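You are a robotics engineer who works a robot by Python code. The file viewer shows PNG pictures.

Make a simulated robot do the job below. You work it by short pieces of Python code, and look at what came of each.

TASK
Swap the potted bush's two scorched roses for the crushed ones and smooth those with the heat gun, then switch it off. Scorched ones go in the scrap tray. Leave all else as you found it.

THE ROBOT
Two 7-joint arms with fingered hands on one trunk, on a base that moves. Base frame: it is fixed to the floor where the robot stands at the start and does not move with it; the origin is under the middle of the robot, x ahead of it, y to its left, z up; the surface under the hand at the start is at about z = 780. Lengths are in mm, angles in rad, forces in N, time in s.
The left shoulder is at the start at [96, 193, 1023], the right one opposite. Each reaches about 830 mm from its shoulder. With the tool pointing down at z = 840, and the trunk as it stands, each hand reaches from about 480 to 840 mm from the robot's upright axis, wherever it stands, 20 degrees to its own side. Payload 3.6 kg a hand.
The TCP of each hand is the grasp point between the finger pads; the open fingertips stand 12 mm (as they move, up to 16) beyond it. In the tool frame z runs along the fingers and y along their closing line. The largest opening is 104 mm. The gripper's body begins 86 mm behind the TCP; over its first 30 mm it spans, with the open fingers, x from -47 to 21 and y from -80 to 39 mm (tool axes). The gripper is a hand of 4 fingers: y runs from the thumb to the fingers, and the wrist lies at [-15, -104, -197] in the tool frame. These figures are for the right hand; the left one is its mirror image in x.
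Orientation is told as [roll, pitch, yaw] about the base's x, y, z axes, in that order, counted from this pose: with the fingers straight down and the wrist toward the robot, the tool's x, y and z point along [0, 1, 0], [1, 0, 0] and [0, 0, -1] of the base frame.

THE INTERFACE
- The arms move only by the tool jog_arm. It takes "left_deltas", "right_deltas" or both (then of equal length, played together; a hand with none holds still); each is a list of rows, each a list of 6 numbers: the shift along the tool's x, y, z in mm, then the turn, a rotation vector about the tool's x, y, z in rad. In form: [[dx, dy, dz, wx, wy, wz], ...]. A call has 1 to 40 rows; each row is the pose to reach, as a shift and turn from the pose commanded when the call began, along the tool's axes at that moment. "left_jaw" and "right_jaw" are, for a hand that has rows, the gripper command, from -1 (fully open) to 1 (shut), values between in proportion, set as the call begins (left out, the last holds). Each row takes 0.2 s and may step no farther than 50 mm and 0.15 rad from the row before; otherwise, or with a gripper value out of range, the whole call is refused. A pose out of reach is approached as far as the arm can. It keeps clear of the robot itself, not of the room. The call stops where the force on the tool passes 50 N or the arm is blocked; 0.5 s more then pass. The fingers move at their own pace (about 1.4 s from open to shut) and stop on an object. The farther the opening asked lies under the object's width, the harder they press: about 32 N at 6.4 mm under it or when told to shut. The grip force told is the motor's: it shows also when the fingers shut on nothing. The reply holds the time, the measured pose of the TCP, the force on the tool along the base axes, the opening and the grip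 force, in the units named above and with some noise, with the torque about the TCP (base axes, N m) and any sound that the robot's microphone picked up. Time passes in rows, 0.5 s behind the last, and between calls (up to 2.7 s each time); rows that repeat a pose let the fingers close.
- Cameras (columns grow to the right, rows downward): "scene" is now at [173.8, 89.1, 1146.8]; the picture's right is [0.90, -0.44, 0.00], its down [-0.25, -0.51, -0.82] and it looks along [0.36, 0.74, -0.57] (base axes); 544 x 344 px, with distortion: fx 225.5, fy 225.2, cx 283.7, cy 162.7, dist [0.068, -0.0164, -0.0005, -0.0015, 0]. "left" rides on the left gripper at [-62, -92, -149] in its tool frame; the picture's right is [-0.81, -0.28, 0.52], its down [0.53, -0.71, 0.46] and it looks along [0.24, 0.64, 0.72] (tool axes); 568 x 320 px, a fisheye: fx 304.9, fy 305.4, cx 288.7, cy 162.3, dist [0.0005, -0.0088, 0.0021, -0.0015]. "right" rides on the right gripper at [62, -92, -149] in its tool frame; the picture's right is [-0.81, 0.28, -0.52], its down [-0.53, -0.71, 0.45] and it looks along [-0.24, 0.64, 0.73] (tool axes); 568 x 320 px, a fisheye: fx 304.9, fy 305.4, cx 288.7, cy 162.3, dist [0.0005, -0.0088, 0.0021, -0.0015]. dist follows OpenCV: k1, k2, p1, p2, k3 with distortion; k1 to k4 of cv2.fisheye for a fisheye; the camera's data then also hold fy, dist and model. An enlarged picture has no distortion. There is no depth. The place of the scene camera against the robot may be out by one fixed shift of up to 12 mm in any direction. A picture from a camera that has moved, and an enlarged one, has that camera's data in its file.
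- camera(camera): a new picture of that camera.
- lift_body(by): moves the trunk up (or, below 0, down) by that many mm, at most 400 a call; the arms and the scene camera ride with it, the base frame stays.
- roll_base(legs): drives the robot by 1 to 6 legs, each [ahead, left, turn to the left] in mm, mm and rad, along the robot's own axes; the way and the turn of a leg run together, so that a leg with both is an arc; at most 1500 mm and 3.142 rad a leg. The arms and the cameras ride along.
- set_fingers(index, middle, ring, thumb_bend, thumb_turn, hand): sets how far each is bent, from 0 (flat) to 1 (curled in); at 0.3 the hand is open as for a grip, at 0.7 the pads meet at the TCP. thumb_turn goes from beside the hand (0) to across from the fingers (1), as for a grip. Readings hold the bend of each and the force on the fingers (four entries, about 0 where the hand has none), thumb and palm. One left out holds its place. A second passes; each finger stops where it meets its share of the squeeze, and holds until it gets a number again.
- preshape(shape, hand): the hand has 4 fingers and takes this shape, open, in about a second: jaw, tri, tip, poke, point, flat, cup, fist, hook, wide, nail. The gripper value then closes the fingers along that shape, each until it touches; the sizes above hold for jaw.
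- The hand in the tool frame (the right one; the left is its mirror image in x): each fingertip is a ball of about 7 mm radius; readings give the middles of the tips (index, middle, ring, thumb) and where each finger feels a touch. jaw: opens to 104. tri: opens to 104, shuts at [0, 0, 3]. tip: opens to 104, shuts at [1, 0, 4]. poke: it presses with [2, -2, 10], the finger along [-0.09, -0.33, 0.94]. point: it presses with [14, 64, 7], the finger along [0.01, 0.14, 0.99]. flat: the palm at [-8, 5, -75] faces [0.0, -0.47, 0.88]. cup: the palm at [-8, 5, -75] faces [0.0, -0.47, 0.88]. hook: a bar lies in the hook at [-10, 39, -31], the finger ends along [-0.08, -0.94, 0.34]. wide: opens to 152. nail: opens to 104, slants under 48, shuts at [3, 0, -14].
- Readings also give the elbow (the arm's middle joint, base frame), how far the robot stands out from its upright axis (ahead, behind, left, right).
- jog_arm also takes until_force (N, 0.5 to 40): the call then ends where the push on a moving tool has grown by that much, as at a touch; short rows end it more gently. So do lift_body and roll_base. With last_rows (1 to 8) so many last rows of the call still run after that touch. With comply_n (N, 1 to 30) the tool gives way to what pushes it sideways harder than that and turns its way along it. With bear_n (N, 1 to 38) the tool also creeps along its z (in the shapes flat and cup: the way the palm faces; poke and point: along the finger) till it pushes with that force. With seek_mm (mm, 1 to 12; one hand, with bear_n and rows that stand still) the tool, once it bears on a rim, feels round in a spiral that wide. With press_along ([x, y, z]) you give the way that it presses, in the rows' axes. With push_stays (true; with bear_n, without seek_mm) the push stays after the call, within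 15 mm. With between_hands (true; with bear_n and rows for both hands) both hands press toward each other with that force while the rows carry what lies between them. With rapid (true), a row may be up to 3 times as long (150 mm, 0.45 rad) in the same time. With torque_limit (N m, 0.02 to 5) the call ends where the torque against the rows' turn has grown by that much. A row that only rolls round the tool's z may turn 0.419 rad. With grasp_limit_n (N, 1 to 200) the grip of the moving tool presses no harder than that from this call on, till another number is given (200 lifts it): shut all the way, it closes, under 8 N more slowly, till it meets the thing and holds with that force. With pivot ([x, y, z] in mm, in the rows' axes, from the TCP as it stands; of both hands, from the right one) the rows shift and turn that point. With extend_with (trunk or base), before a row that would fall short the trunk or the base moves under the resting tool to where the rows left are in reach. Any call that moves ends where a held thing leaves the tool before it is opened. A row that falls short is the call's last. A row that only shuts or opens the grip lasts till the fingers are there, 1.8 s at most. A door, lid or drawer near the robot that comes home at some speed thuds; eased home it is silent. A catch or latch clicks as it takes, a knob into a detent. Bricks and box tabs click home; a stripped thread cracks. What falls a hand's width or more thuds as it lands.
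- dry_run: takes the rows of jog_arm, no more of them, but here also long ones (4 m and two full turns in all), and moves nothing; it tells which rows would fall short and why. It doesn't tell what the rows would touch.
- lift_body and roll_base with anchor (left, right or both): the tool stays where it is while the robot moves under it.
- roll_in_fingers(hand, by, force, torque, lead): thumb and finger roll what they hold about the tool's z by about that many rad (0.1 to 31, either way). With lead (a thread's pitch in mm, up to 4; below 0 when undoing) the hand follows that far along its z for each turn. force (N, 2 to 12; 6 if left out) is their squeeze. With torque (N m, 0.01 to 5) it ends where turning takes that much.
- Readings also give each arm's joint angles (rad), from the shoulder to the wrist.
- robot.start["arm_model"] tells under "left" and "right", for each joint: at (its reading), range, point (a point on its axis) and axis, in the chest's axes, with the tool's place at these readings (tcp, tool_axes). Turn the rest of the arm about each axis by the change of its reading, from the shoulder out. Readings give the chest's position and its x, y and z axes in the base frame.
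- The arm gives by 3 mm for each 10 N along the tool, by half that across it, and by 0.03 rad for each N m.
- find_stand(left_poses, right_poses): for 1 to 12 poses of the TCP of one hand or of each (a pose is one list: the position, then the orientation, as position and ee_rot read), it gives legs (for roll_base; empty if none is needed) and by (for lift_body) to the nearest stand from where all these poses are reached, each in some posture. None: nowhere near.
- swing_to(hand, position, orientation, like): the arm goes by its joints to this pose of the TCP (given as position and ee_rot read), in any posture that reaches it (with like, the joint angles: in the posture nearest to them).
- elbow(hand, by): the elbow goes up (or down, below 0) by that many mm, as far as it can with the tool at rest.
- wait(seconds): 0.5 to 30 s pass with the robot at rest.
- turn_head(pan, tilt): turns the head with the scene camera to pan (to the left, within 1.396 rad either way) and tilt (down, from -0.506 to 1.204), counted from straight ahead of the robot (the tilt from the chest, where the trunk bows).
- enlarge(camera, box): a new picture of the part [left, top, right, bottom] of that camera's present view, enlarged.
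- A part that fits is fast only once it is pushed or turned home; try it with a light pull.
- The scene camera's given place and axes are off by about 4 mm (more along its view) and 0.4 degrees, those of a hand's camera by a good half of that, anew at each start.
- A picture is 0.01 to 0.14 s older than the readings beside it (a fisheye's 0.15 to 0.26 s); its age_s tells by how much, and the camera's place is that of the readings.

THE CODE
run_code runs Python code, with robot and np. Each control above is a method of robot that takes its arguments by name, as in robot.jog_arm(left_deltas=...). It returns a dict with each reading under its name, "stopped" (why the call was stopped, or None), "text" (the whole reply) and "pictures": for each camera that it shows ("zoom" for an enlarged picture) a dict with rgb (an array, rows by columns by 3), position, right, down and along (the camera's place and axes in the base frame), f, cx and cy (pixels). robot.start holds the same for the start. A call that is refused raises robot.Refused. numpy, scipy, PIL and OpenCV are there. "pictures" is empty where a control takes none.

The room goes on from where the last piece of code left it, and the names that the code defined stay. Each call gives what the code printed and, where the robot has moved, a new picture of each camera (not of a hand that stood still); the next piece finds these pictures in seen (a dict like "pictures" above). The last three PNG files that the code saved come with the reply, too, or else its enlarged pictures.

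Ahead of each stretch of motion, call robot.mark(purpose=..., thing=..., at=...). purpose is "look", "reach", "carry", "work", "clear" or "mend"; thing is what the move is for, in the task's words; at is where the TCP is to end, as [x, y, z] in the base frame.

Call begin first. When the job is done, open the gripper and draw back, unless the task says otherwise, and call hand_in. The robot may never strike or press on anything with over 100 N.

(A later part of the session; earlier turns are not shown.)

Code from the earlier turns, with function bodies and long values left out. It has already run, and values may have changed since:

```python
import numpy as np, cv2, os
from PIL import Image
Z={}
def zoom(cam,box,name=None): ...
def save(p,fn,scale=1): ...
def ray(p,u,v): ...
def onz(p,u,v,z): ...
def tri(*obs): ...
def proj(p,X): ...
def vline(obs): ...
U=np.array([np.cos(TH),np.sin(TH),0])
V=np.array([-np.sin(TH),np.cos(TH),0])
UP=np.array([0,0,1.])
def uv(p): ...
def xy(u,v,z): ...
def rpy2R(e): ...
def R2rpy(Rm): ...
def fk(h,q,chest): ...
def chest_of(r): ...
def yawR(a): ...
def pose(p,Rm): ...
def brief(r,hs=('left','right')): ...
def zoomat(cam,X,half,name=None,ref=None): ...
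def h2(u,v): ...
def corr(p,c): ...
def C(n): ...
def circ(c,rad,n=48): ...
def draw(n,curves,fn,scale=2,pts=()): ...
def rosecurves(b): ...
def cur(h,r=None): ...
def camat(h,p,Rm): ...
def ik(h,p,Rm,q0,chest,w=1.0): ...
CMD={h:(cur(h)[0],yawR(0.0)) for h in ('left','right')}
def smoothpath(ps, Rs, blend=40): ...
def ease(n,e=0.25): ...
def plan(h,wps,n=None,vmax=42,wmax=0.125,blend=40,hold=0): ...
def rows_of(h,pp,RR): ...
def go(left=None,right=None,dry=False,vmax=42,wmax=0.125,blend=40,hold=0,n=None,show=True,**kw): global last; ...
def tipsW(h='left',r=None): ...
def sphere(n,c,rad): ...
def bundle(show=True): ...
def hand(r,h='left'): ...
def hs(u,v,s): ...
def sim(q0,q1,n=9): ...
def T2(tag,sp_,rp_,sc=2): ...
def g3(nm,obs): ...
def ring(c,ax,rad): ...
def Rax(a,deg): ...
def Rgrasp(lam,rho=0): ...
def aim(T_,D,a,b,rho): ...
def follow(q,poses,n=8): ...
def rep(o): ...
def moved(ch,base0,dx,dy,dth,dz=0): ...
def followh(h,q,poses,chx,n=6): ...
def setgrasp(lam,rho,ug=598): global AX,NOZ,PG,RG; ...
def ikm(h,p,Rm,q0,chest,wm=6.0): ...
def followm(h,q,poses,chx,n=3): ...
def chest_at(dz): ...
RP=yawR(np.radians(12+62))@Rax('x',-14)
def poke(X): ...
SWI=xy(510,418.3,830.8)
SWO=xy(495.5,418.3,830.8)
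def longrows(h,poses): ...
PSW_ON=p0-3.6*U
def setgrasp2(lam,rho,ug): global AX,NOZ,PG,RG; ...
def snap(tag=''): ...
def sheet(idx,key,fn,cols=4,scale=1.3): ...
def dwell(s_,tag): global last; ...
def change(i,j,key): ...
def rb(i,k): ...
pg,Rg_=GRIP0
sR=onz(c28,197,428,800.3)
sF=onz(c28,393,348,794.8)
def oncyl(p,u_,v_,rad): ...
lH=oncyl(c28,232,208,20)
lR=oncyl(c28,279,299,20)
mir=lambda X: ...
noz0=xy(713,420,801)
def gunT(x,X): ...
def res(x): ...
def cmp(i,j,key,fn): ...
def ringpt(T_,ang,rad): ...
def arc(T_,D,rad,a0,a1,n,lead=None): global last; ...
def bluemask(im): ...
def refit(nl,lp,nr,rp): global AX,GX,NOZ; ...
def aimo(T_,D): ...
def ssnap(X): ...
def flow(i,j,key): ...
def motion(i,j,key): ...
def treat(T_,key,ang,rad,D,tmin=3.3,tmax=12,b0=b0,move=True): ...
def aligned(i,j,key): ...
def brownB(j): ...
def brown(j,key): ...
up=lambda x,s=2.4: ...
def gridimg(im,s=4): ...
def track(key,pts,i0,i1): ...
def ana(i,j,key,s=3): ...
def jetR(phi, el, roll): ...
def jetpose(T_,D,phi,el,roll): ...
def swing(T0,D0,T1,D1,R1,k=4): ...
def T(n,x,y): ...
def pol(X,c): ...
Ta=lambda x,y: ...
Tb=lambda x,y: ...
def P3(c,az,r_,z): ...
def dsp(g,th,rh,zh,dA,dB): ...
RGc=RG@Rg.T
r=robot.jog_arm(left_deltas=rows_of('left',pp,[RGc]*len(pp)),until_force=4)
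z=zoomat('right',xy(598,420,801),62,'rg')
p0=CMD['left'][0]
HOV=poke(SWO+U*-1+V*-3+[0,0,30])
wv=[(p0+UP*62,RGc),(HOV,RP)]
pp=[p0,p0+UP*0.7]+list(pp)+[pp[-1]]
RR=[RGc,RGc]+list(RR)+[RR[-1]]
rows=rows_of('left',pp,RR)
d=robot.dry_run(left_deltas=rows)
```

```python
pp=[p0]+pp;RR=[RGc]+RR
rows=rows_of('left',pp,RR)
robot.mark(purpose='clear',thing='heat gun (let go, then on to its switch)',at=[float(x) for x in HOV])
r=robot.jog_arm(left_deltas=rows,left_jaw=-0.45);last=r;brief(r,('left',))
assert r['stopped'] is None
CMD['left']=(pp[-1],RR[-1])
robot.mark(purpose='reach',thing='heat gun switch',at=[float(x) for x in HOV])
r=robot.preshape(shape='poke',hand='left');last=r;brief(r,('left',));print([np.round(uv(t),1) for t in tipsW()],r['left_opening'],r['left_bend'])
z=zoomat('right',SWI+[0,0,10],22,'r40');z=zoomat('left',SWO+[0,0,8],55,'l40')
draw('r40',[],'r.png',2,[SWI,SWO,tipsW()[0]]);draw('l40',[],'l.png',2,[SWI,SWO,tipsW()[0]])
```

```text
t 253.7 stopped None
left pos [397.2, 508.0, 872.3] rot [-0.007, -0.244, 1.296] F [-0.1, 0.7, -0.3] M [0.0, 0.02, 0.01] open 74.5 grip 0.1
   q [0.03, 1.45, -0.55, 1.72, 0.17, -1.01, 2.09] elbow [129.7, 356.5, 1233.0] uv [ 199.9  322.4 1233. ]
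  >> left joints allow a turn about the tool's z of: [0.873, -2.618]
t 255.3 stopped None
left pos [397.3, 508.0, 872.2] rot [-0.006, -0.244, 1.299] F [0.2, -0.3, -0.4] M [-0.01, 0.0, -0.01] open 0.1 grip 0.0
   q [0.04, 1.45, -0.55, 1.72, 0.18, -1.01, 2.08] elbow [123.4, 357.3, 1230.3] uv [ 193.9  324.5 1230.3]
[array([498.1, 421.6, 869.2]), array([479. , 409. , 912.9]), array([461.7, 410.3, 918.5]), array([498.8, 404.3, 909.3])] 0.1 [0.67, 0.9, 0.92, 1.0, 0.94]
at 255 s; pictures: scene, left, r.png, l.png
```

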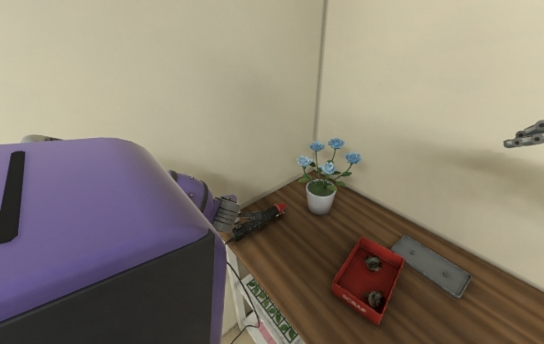

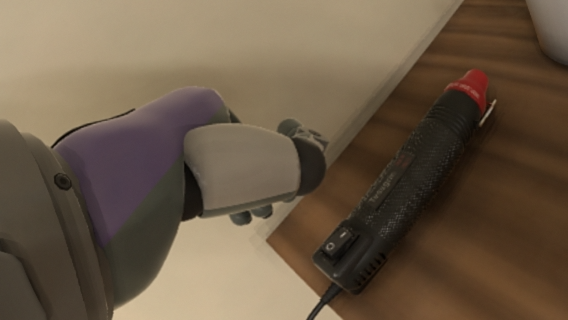

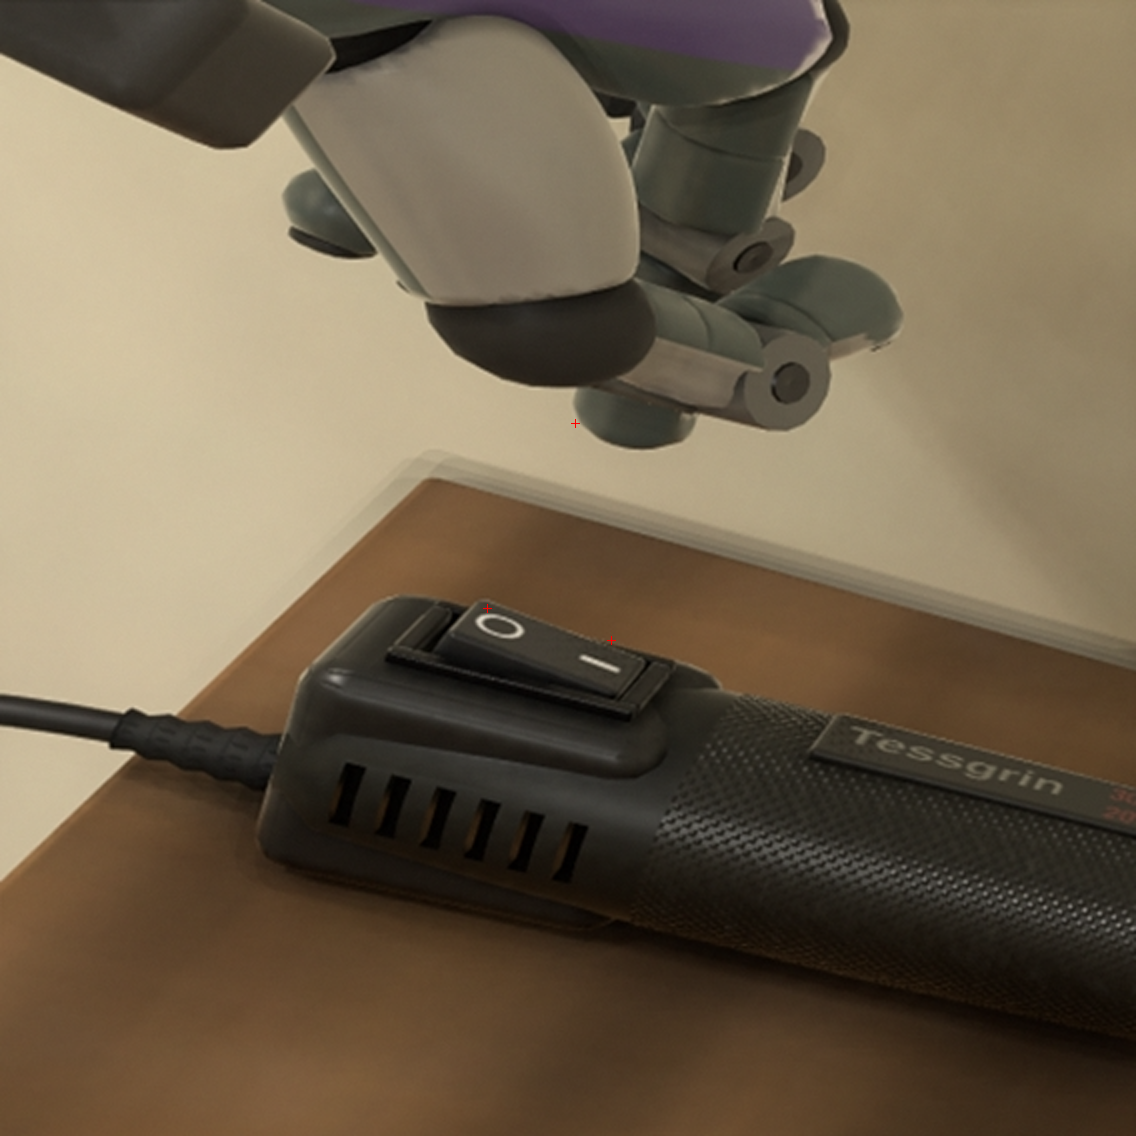

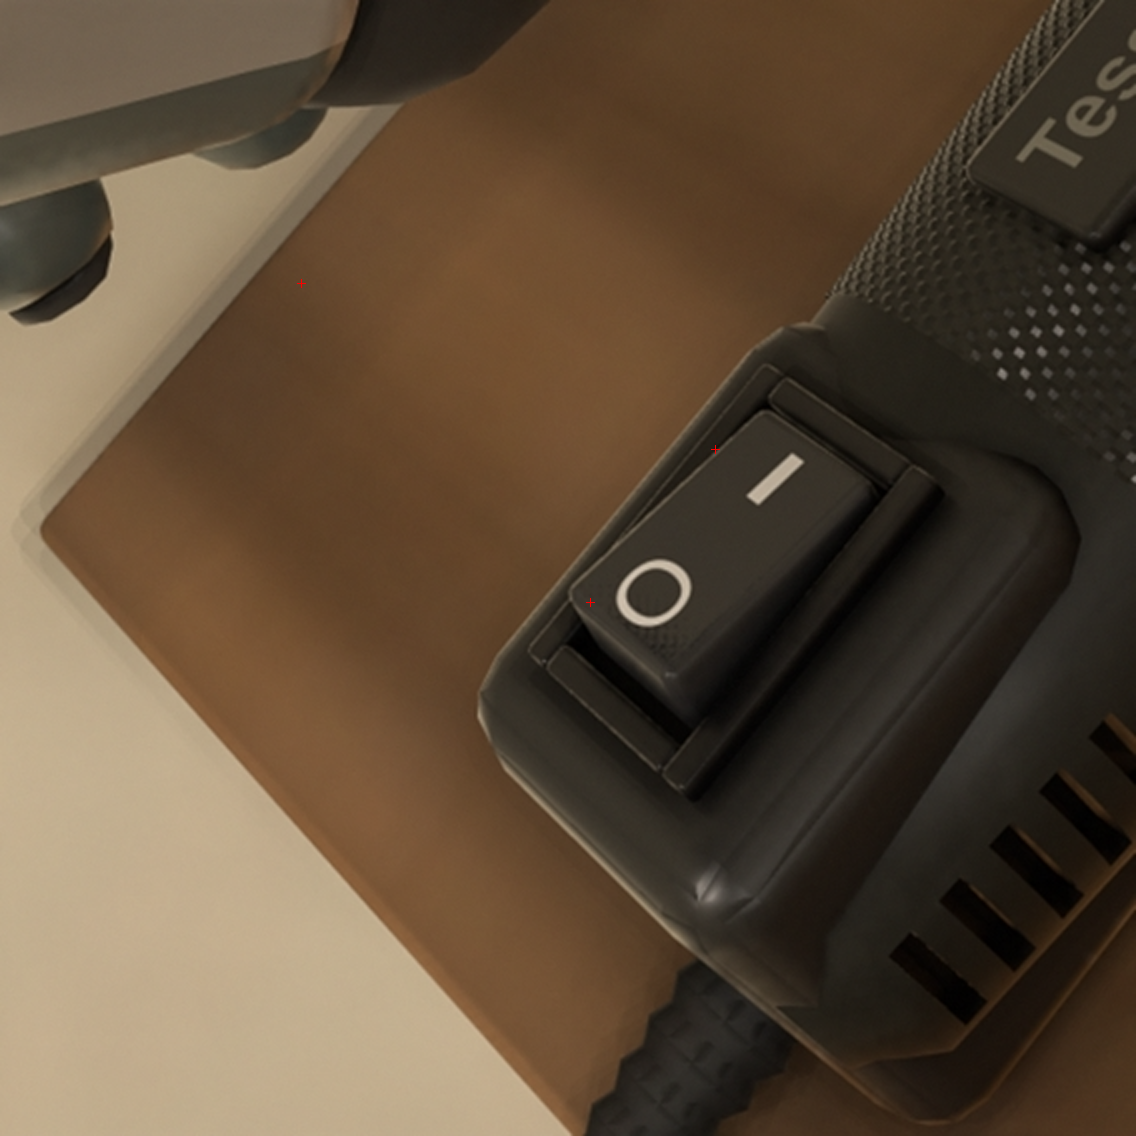

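```python
O,e=tri(T('r40',499,627),T('l40',653,593));print('O',uv(O),e)
I,e=tri(T('r40',600,663),T('l40',776,479));print('I',uv(I),e)
print(last['left_fingertips'],last['time_s'])
ims=[]
for k in ('r23','r25'):
    draw(k,[],'t.png',1.5,[SWI,SWO]);ims.append(np.array(Image.open('t.png')))
save(np.hstack(ims),'old.png')
z=zoomat('right',SWI+[0,0,10],22,'r41');draw('r41',[],'r.png',1.5,[O,I,tipsW()[0],cur('left')[0]])
print([k for k in Z if k.startswith('l')])
```

```text
O [498.5 414.  830.8] [0.4, 0.4]
I [510.7 413.  829.4] [0.3, 0.3]
[[-2.1, 6.5, 4.7], [8.8, -2.4, -42.6], [24.7, -7.6, -49.8], [-10.9, 1.6, -37.8]] 255.3
['l_bush', 'l_gun', 'l_floor', 'l2_scor', 'l2_blue', 'l2_cr', 'l3_A', 'l4_A', 'l5_A', 'l_full3', 'l6_cr', 'l7_A', 'l8_B', 'l9', 'l10', 'l11', 'l12', 'l13', 'l14', 'l15', 'l16', 'l17', 'l18', 'l19', 'l20', 'l23', 'l28', 'l29', 'l30', 'l31', 'l32', 'l33', 'l34', 'l35', 'l36', 'l37', 'l38', 'lj', 'l2', 'l40']
at 255 s; pictures: t.png, old.png, r.png
```

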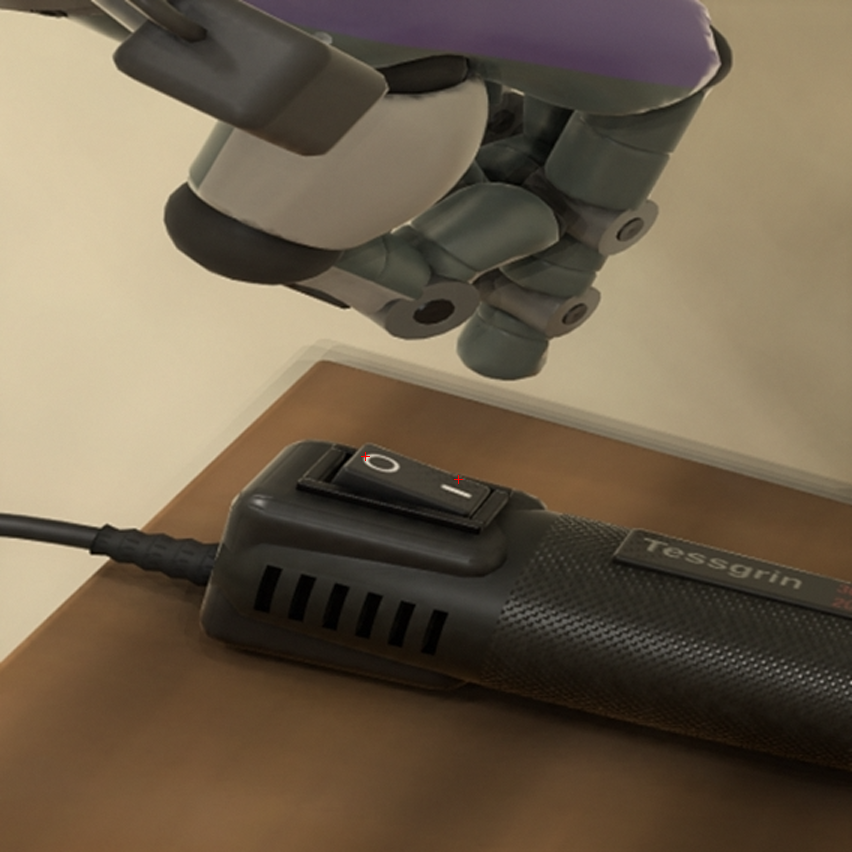

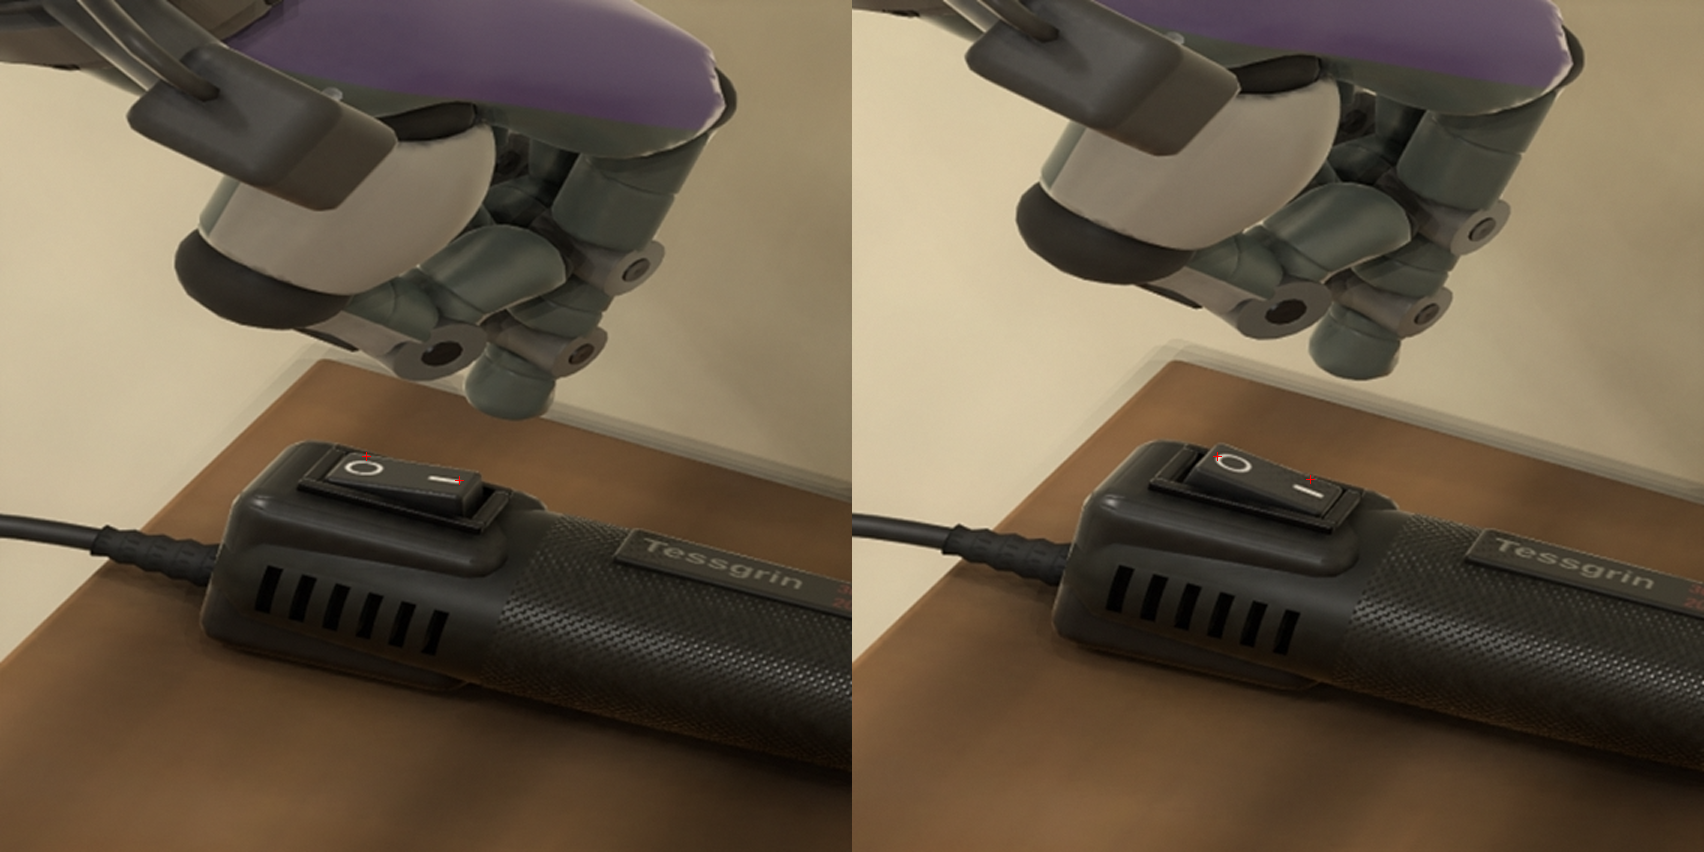

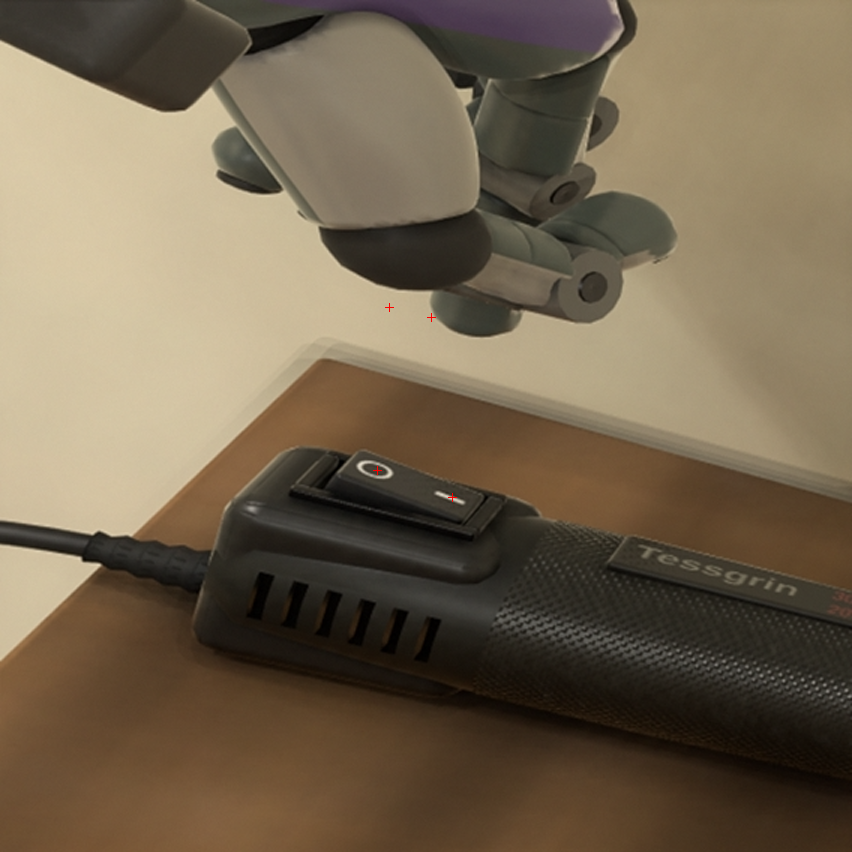

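```python
r=robot.camera(camera='left');print(r['text'])
print({k:last[k] for k in last if k.startswith('left_')})
z=zoom('left',[230,80,390,300],'l41');draw('l41',[],'l.png',2,[O,I]+list(tipsW()))
z=zoomat('right',O+[0,0,38],16,'r42');draw('r42',[],'r.png',2,[O,I]+list(tipsW()))
```

```text
taken
{'left_position': [397.3, 508.0, 872.2], 'left_ee_rot': [-0.006, -0.244, 1.299], 'left_force': [0.2, -0.3, -0.4], 'left_moment': [-0.01, 0.0, -0.01], 'left_opening': 0.1, 'left_grasp_force': 0.0, 'left_shape': 'poke', 'left_bend': [0.67, 0.9, 0.92, 1.0, 0.94], 'left_finger forces': [0.0, 0.0, 0.0, 0.0, 0.0, 0.0], 'left_fingertips': [[-2.1, 6.5, 4.7], [8.8, -2.4, -42.6], [24.7, -7.6, -49.8], [-10.9, 1.6, -37.8]], 'left_joint angles': [0.035, 1.452, -0.55, 1.717, 0.175, -1.012, 2.082], 'left_elbow': [123.4, 357.3, 1230.3]}
at 255 s; pictures: l.png, r.png
```

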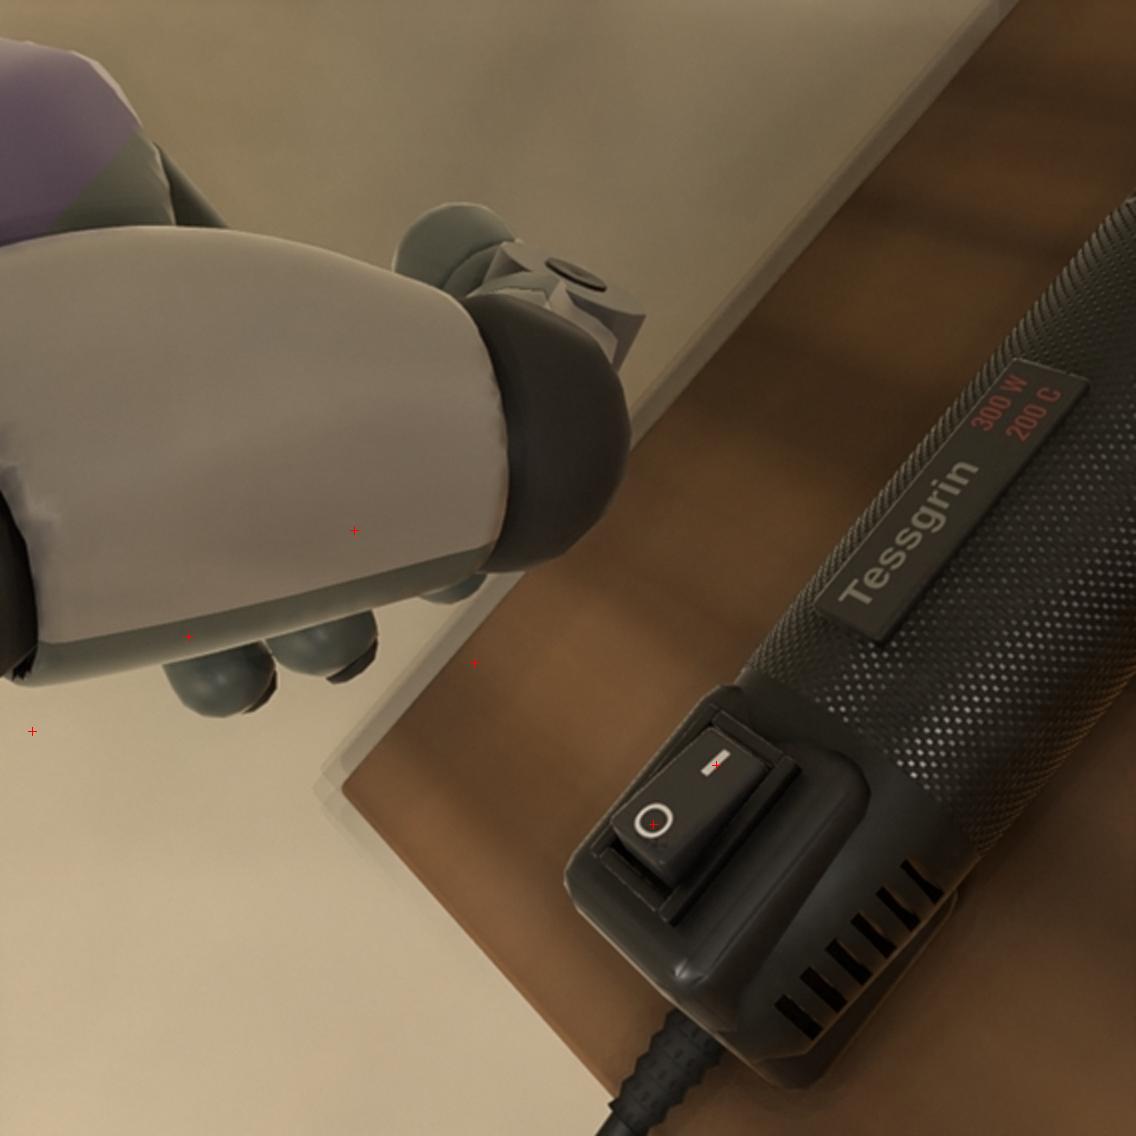

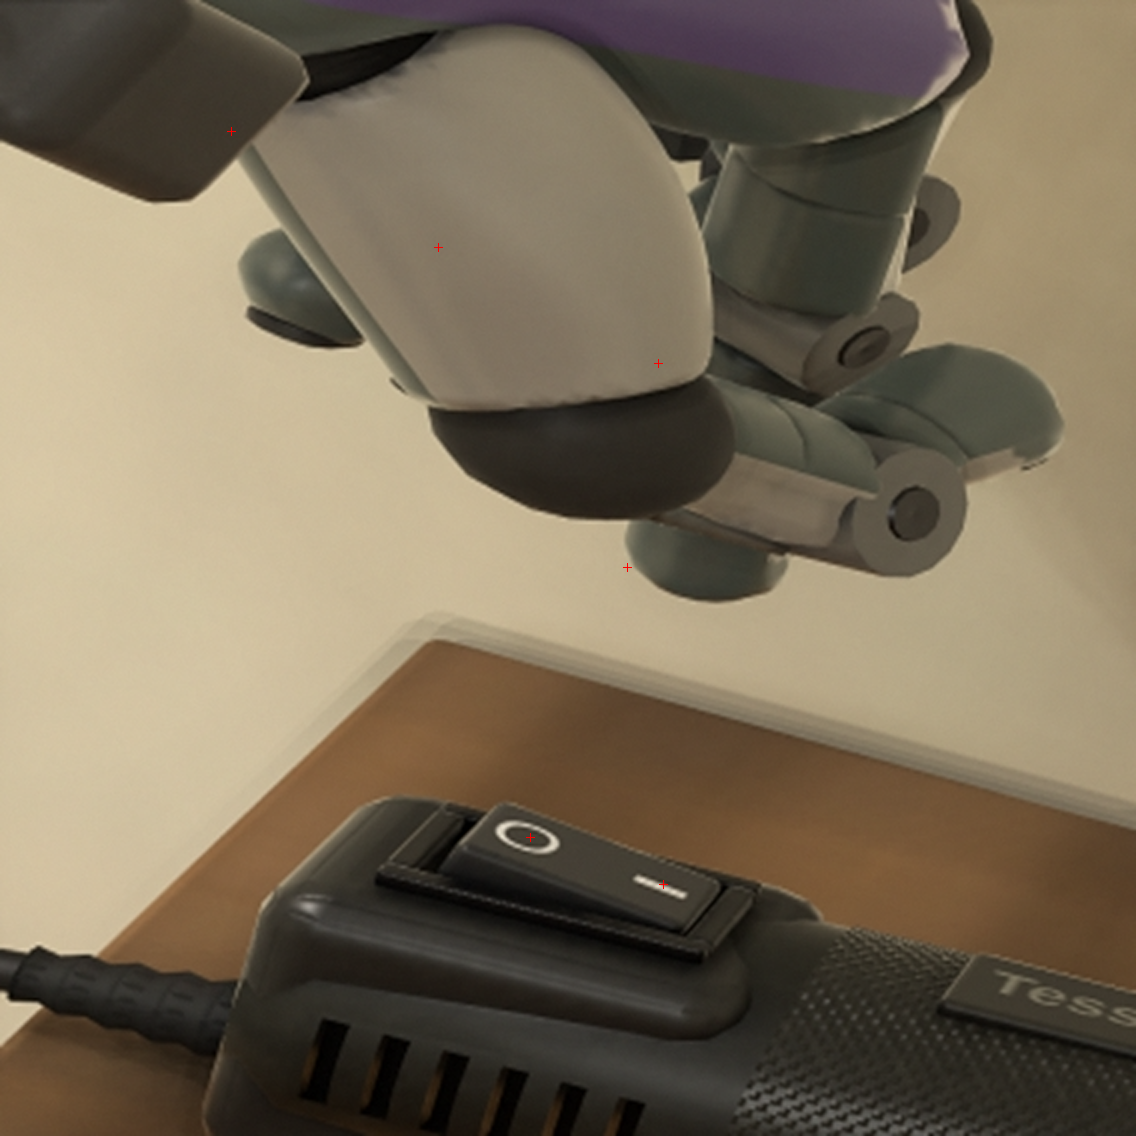

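```python
print(uv(PSW_ON))
P1=xy(492.5,413.5,851.5)
robot.mark(purpose='reach',thing='heat gun switch (O end)',at=[float(x) for x in P1])
r=go(left=[(P1,RP)],n=2,hold=1)
print(r['left_fingertips'],r['left_bend'],[np.round(uv(t),1) for t in tipsW()][:1],uv(O))
z=zoomat('right',O+[0,0,12],16,'r43');draw('r43',[sphere('r43',tipsW()[0],7),[tipsW()[0],tipsW()[0]-UP*19]],'r.png',2,[O,I])
z=zoomat('left',O+[0,0,10],50,'l43');draw('l43',[sphere('l43',tipsW()[0],7),[tipsW()[0],tipsW()[0]-UP*19]],'l.png',2,[O,I])
```

```text
[504.4 418.8 863. ]
t 256.2 stopped None
left pos [397.0, 505.4, 852.2] rot [-0.004, -0.242, 1.298] F [-0.6, -0.1, -0.2] M [0.02, 0.0, 0.02] open 0.1 grip 0.1
   q [0.05, 1.38, -0.56, 1.67, 0.13, -1.01, 2.05] elbow [124.3, 350.3, 1210.0] uv [ 193.3  317.5 1210. ]
  >> left joints allow a turn about the tool's z of: [0.873, -2.618]
[[-2.8, 1.0, 3.1], [9.2, -4.0, -46.4], [25.2, -6.5, -54.9], [-6.0, -2.6, -41.1]] [0.71, 0.93, 0.95, 1.0, 1.0] [array([495.3, 413.7, 849.4])] [498.5 414.  830.8]
at 256 s; pictures: scene, left, r.png, l.png
```

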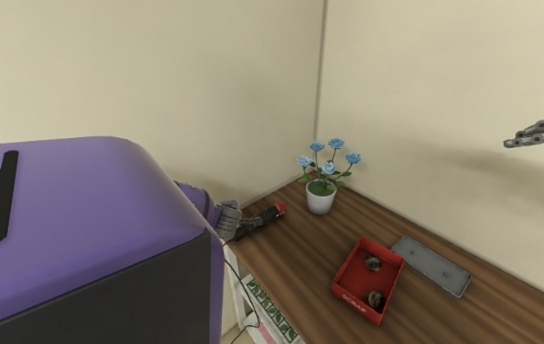

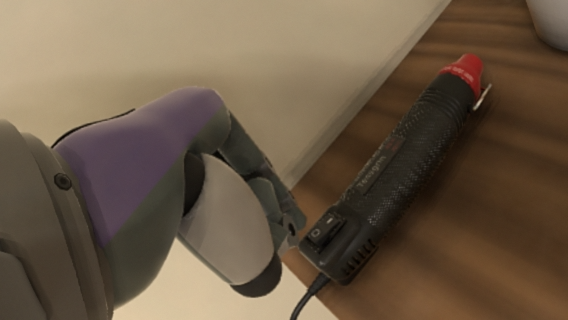

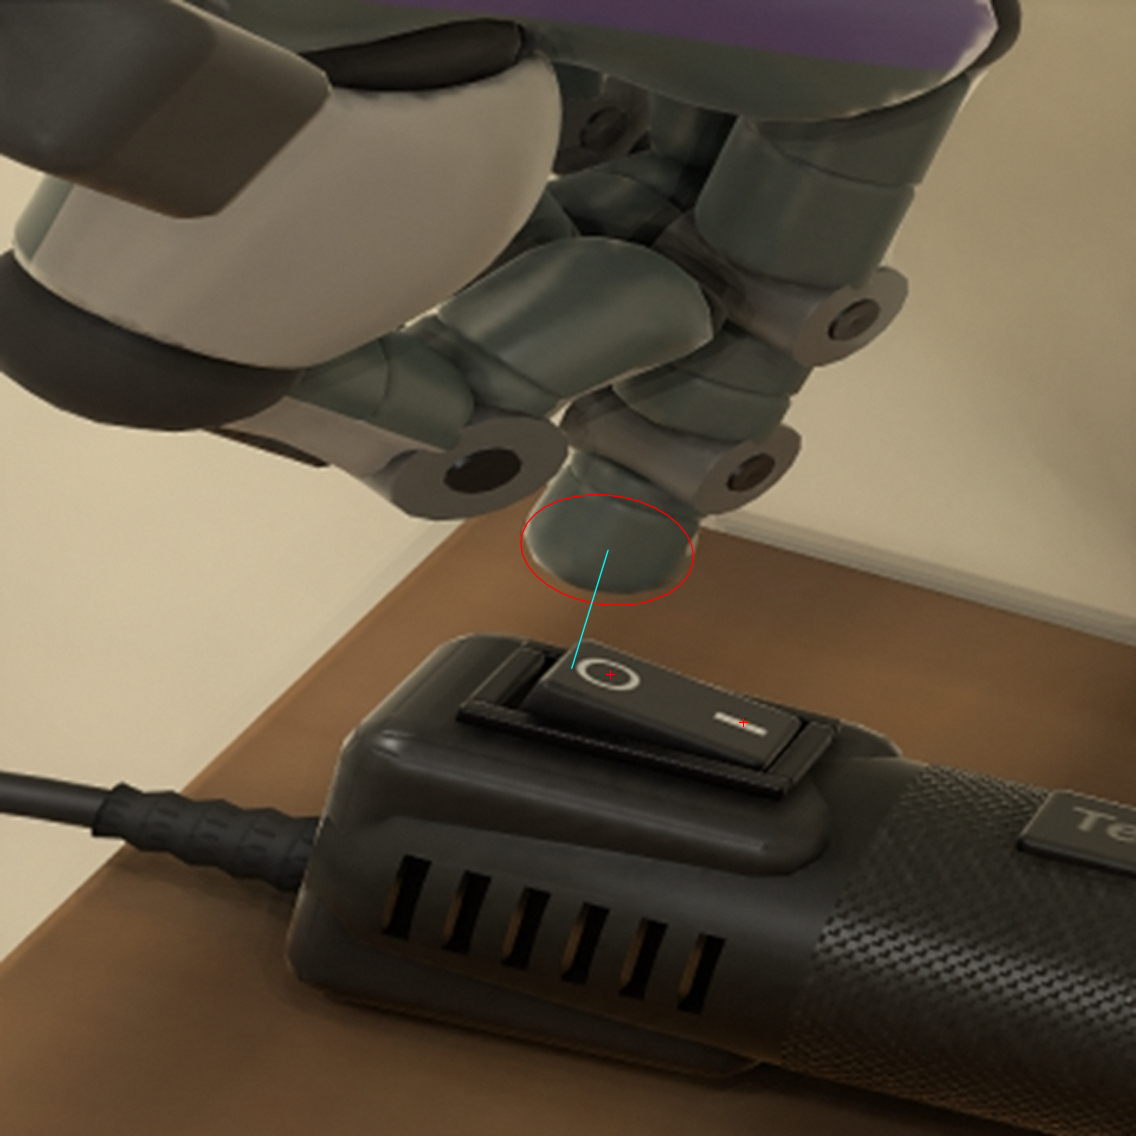

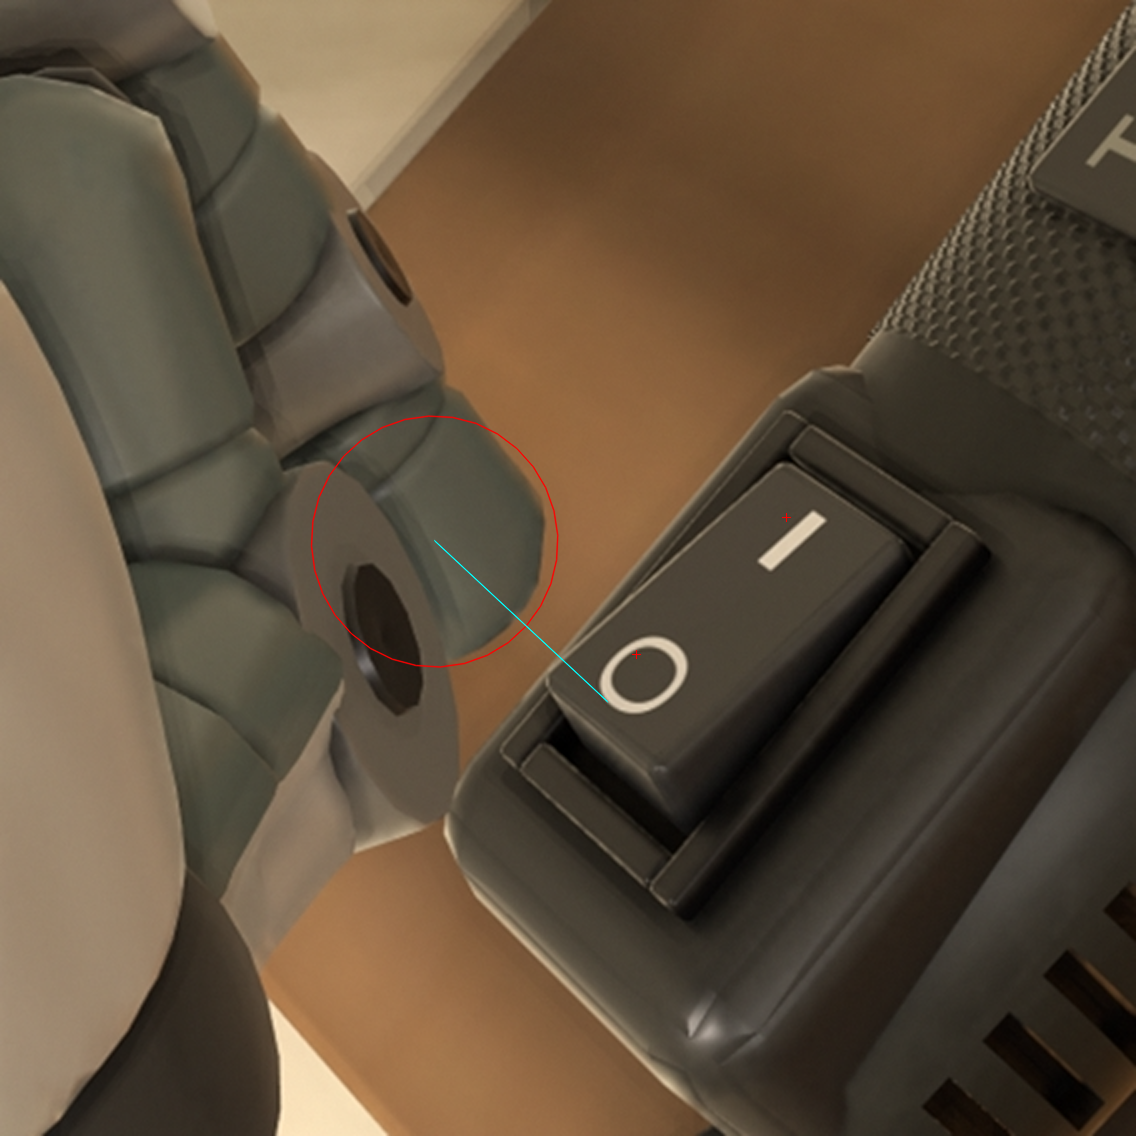

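```python
p0=CMD['left'][0]+U*2.2+V*0.3
pp=[p0-UP*k for k in np.arange(6,22.6,1.5)];pp+= [pp[-1]+UP*14,pp[-1]+UP*36]
robot.mark(purpose='work',thing='heat gun switch (switch it off)',at=[float(x) for x in p0-UP*16])
r=robot.jog_arm(left_deltas=rows_of('left',pp,[RP]*len(pp)),until_force=8,last_rows=2);last=r
CMD['left']=(cur('left',r)[0],RP);brief(r,('left',));print(uv(cur('left')[0]))
print([l for l in r['text'].split('\n') if 'heard' in l or 'stop' in l])
z=zoomat('right',O+[0,0,8],16,'r44');draw('r44',[],'r.png',2,[O,I])
z=zoomat('left',O+[0,0,2],50,'l44');draw('l44',[],'l.png',2,[O,I])
```

```text
t 259.7 stopped None
left pos [399.2, 505.5, 874.9] rot [-0.008, -0.24, 1.299] F [-0.5, -0.8, 0.5] M [0.03, 0.01, 0.03] open 0.1 grip 0.2
   q [0.03, 1.46, -0.53, 1.73, 0.18, -1.02, 2.07] elbow [124.4, 359.4, 1233.2] uv [ 195.3  326.4 1233.2]
  >> left joints allow a turn about the tool's z of: [0.873, -2.618]
  >> a touch in row 10; it went on from row 13
[494.2 413.2 874.9]
[]
at 260 s; pictures: scene, left, r.png, l.png
```

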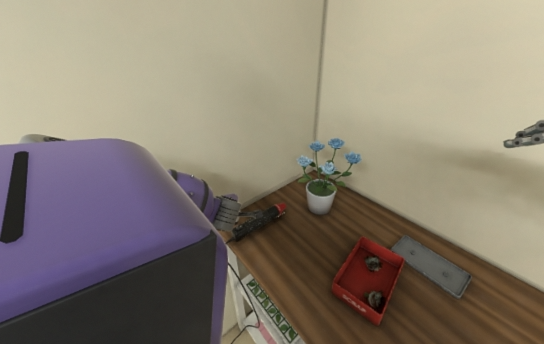

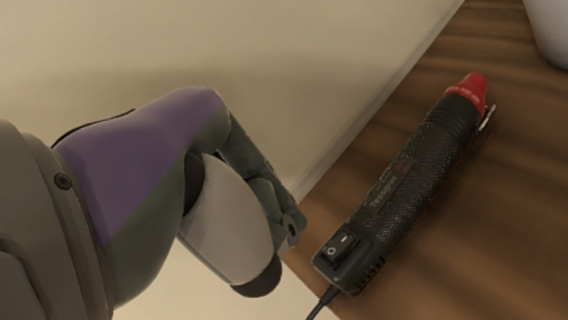

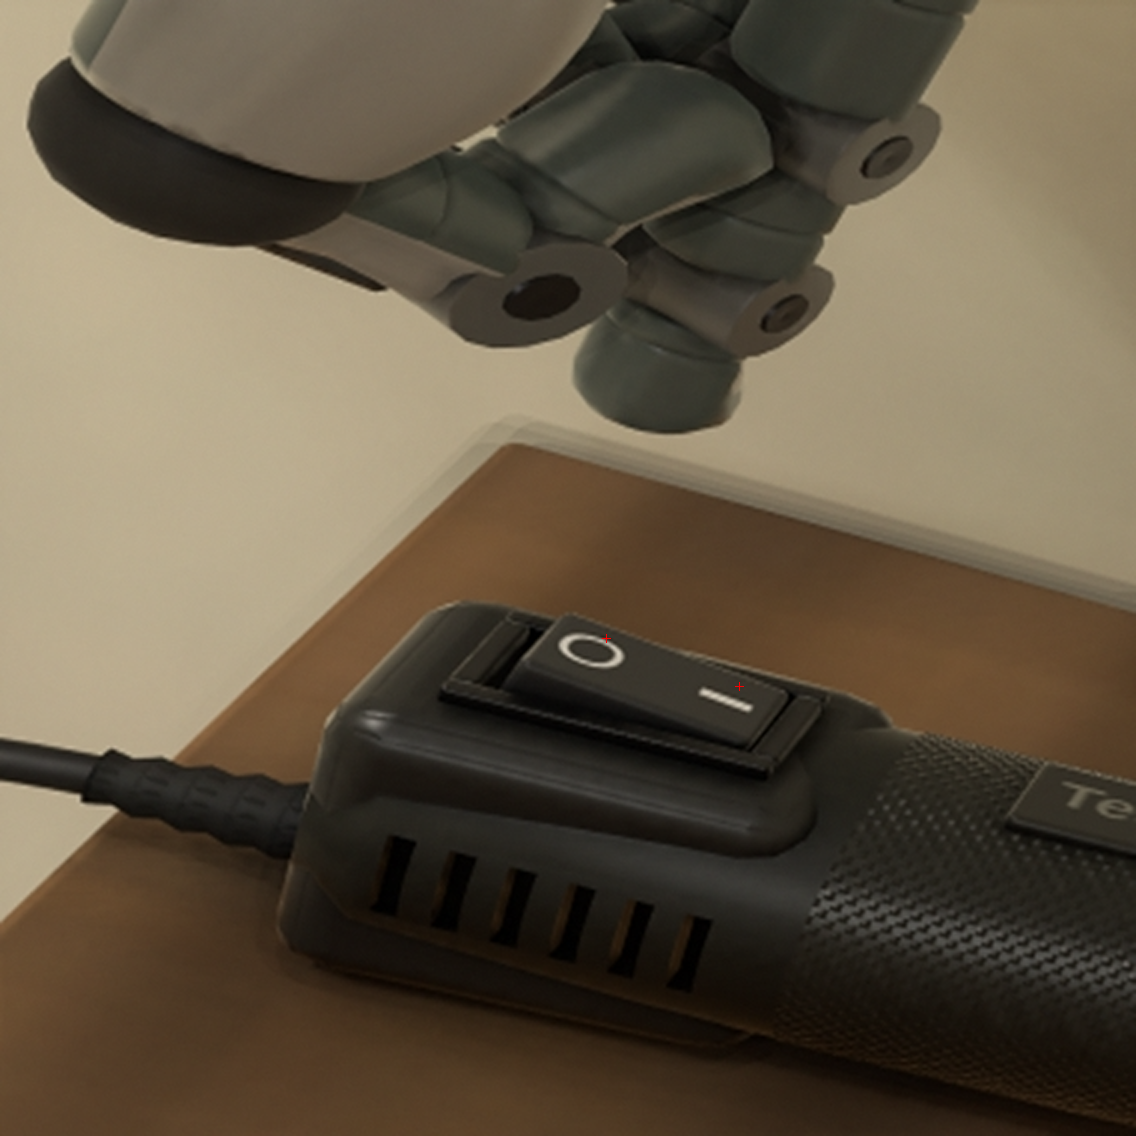

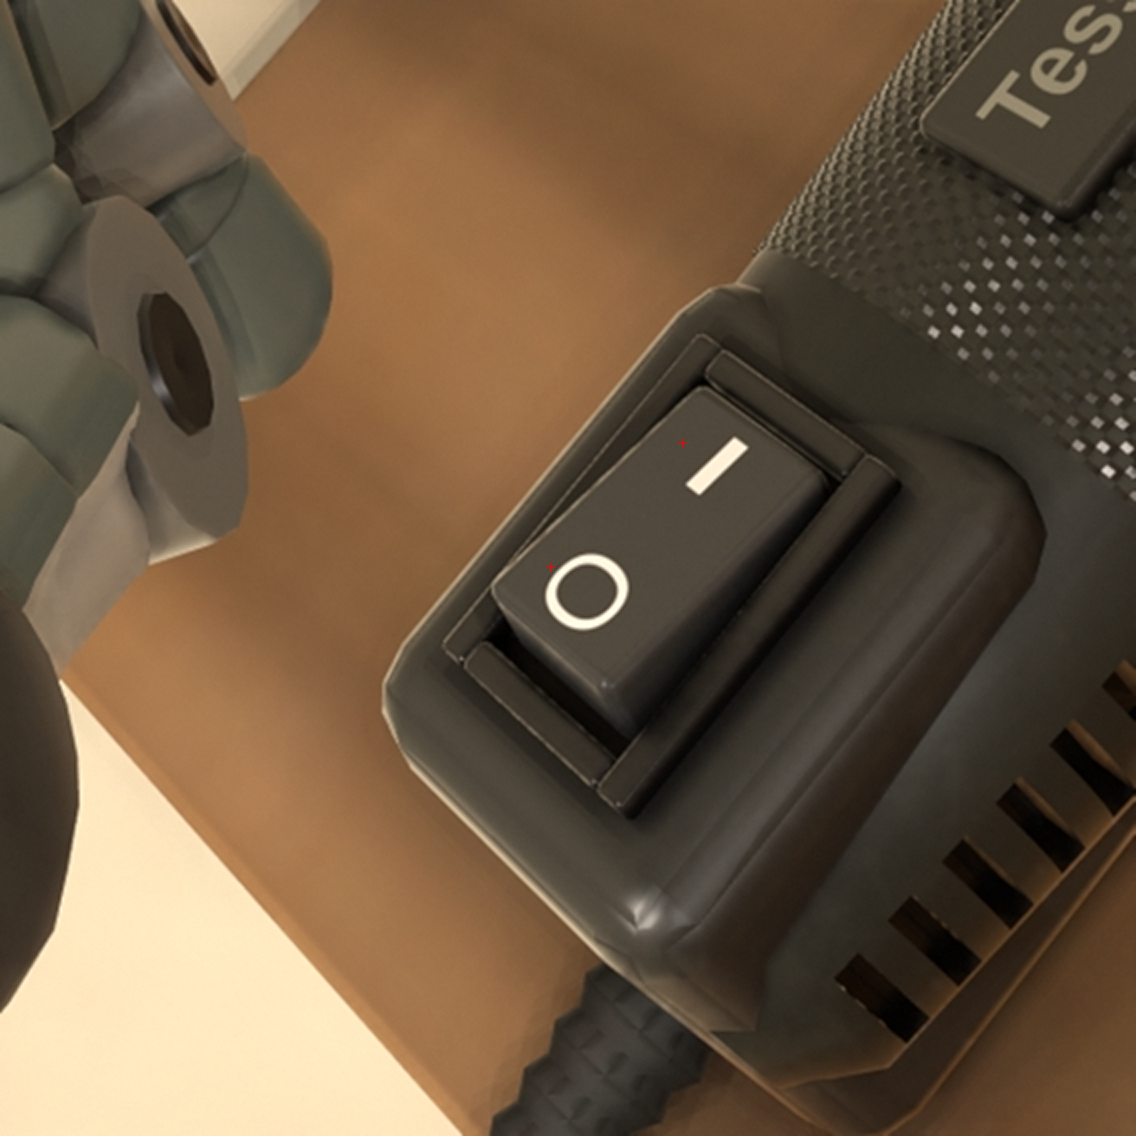

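```python
print(r['text'])
O,e=tri(T('r44',591,650),T('l44',587,591));print('O',uv(O),e)
I,e=tri(T('r44',726,700),T('l44',717,465));print('I',uv(I),e)
for nm,a,b in [('end near',(527,661),(604,686)),('end far',(568,615),(494,585)),('frame rear near',(443,684),(603,790)),('frame front near',(770,760),(897,480))]:
    X,e=tri(T('r44',*a),T('l44',*b));print(nm,uv(X),e)
print(np.round(uv(tipsW()[0]),1))
```

```text
time_s: 259.7
left_position: [399.2, 505.5, 874.9]
left_ee_rot: [-0.008, -0.24, 1.299]
left_force: [-0.5, -0.8, 0.5]
left_moment: [0.03, 0.01, 0.03]
left_opening: 0.1
left_grasp_force: 0.2
left_shape: poke
left_bend: [0.71, 0.93, 0.95, 1.0, 1.0]
left_finger forces: [0.0, 0.0, 0.1, 0.0, 0.0, 0.1]
left_fingertips: [[-2.5, -2.4, 1.3], [9.2, -4.0, -46.4], [25.2, -6.5, -54.9], [-6.0, -2.6, -41.1]]
left_joint angles: [0.026, 1.456, -0.531, 1.726, 0.185, -1.021, 2.072]
left_elbow: [124.4, 359.4, 1233.2]
right_position: [763.4, 17.1, 1214.2]
right_ee_rot: [0.0, -0.56, 1.291]
right_force: [0.1, 1.0, -1.2]
right_moment: [0.03, -0.03, 0.03]
right_opening: 103.7
right_grasp_force: 0.0
right_shape: jaw
right_bend: [0.3, 0.3, 0.3, 0.3, 0.97]
right_finger forces: [0.1, 0.0, 0.1, 0.0, 0.0, 0.1]
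right_fingertips: [[5.9, 57.7, 3.4], [-11.7, 58.8, 3.6], [-27.7, 58.5, -1.1], [-0.1, -59.1, 1.5]]
right_joint angles: [2.316, 0.391, -2.332, 1.381, -2.571, -0.38, -1.681]
right_elbow: [534.0, -370.5, 1415.2]
left joints allow a turn about the tool's z of: [0.873, -2.618]
a touch in row 10; it went on from row 13
trunk travel left (down, up): [-510.0, 26.0]
robot x, y, heading: [188.3, -141.9, 0.202]
stands out: [655.0, 260.0, 634.0, 370.0]
chest position: [192.9, -141.1, 1292.6]
chest axes: [[0.9542, 0.1927, -0.2287], [-0.1979, 0.9802, -0.0001], [0.2242, 0.0454, 0.9735]]
head pan, tilt: [0.85, 0.548]
O [498.6 409.4 831.8] [0.2, 0.2]
I [510.8 409.6 829.3] [0.2, 0.2]
end near [494.8 404.  831.5] [0.1, 0.1]
end far [494.9 415.6 831.9] [0.3, 0.3]
frame rear near [489.4 403.  825.9] [0.5, 0.5]
frame front near [517.4 398.  829.6] [0.4, 0.4]
[495.5 410.2 873.1]
at 260 s; pictures: none, as the robot has not moved
```

```python
p1=xy(496.0,415.0,850)
pp=[(CMD['left'][0]+p1)/2+UP*0,p1]+[p1-UP*k for k in np.arange(5,23.1,1.5)];pp+= [pp[-1]+UP*14,pp[-1]+UP*40]
robot.mark(purpose='mend',thing='heat gun switch (press O again, the first press did not flip it)',at=[float(x) for x in p1-UP*16])
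r=robot.jog_arm(left_deltas=rows_of('left',pp,[RP]*len(pp)),until_force=15,last_rows=2);last=r
CMD['left']=(cur('left',r)[0],RP);brief(r,('left',));print(uv(cur('left')[0]),r['left_fingertips'][0])
z=zoomat('right',O+[0,0,8],16,'r45');draw('r45',[],'r.png',2,[O,I])
z=zoomat('left',O+[0,0,2],50,'l45');draw('l45',[],'l.png',2,[O,I])
```

```text
t 264.7 stopped None
left pos [399.7, 510.0, 861.2] rot [-0.005, -0.248, 1.299] F [0.0, 0.2, 0.1] M [-0.02, -0.01, -0.04] open 0.1 grip 0.0
   q [0.04, 1.39, -0.52, 1.67, 0.15, -1.01, 2.03] elbow [123.1, 352.3, 1212.8] uv [ 192.6  319.7 1212.8]
  >> left joints allow a turn about the tool's z of: [0.873, -2.618]
  >> a touch in row 16; it went on from row 17
  >> heard: click
[495.6 417.5 861.2] [-1.6, 0.5, 2.9]
at 265 s; pictures: scene, left, r.png, l.png
```

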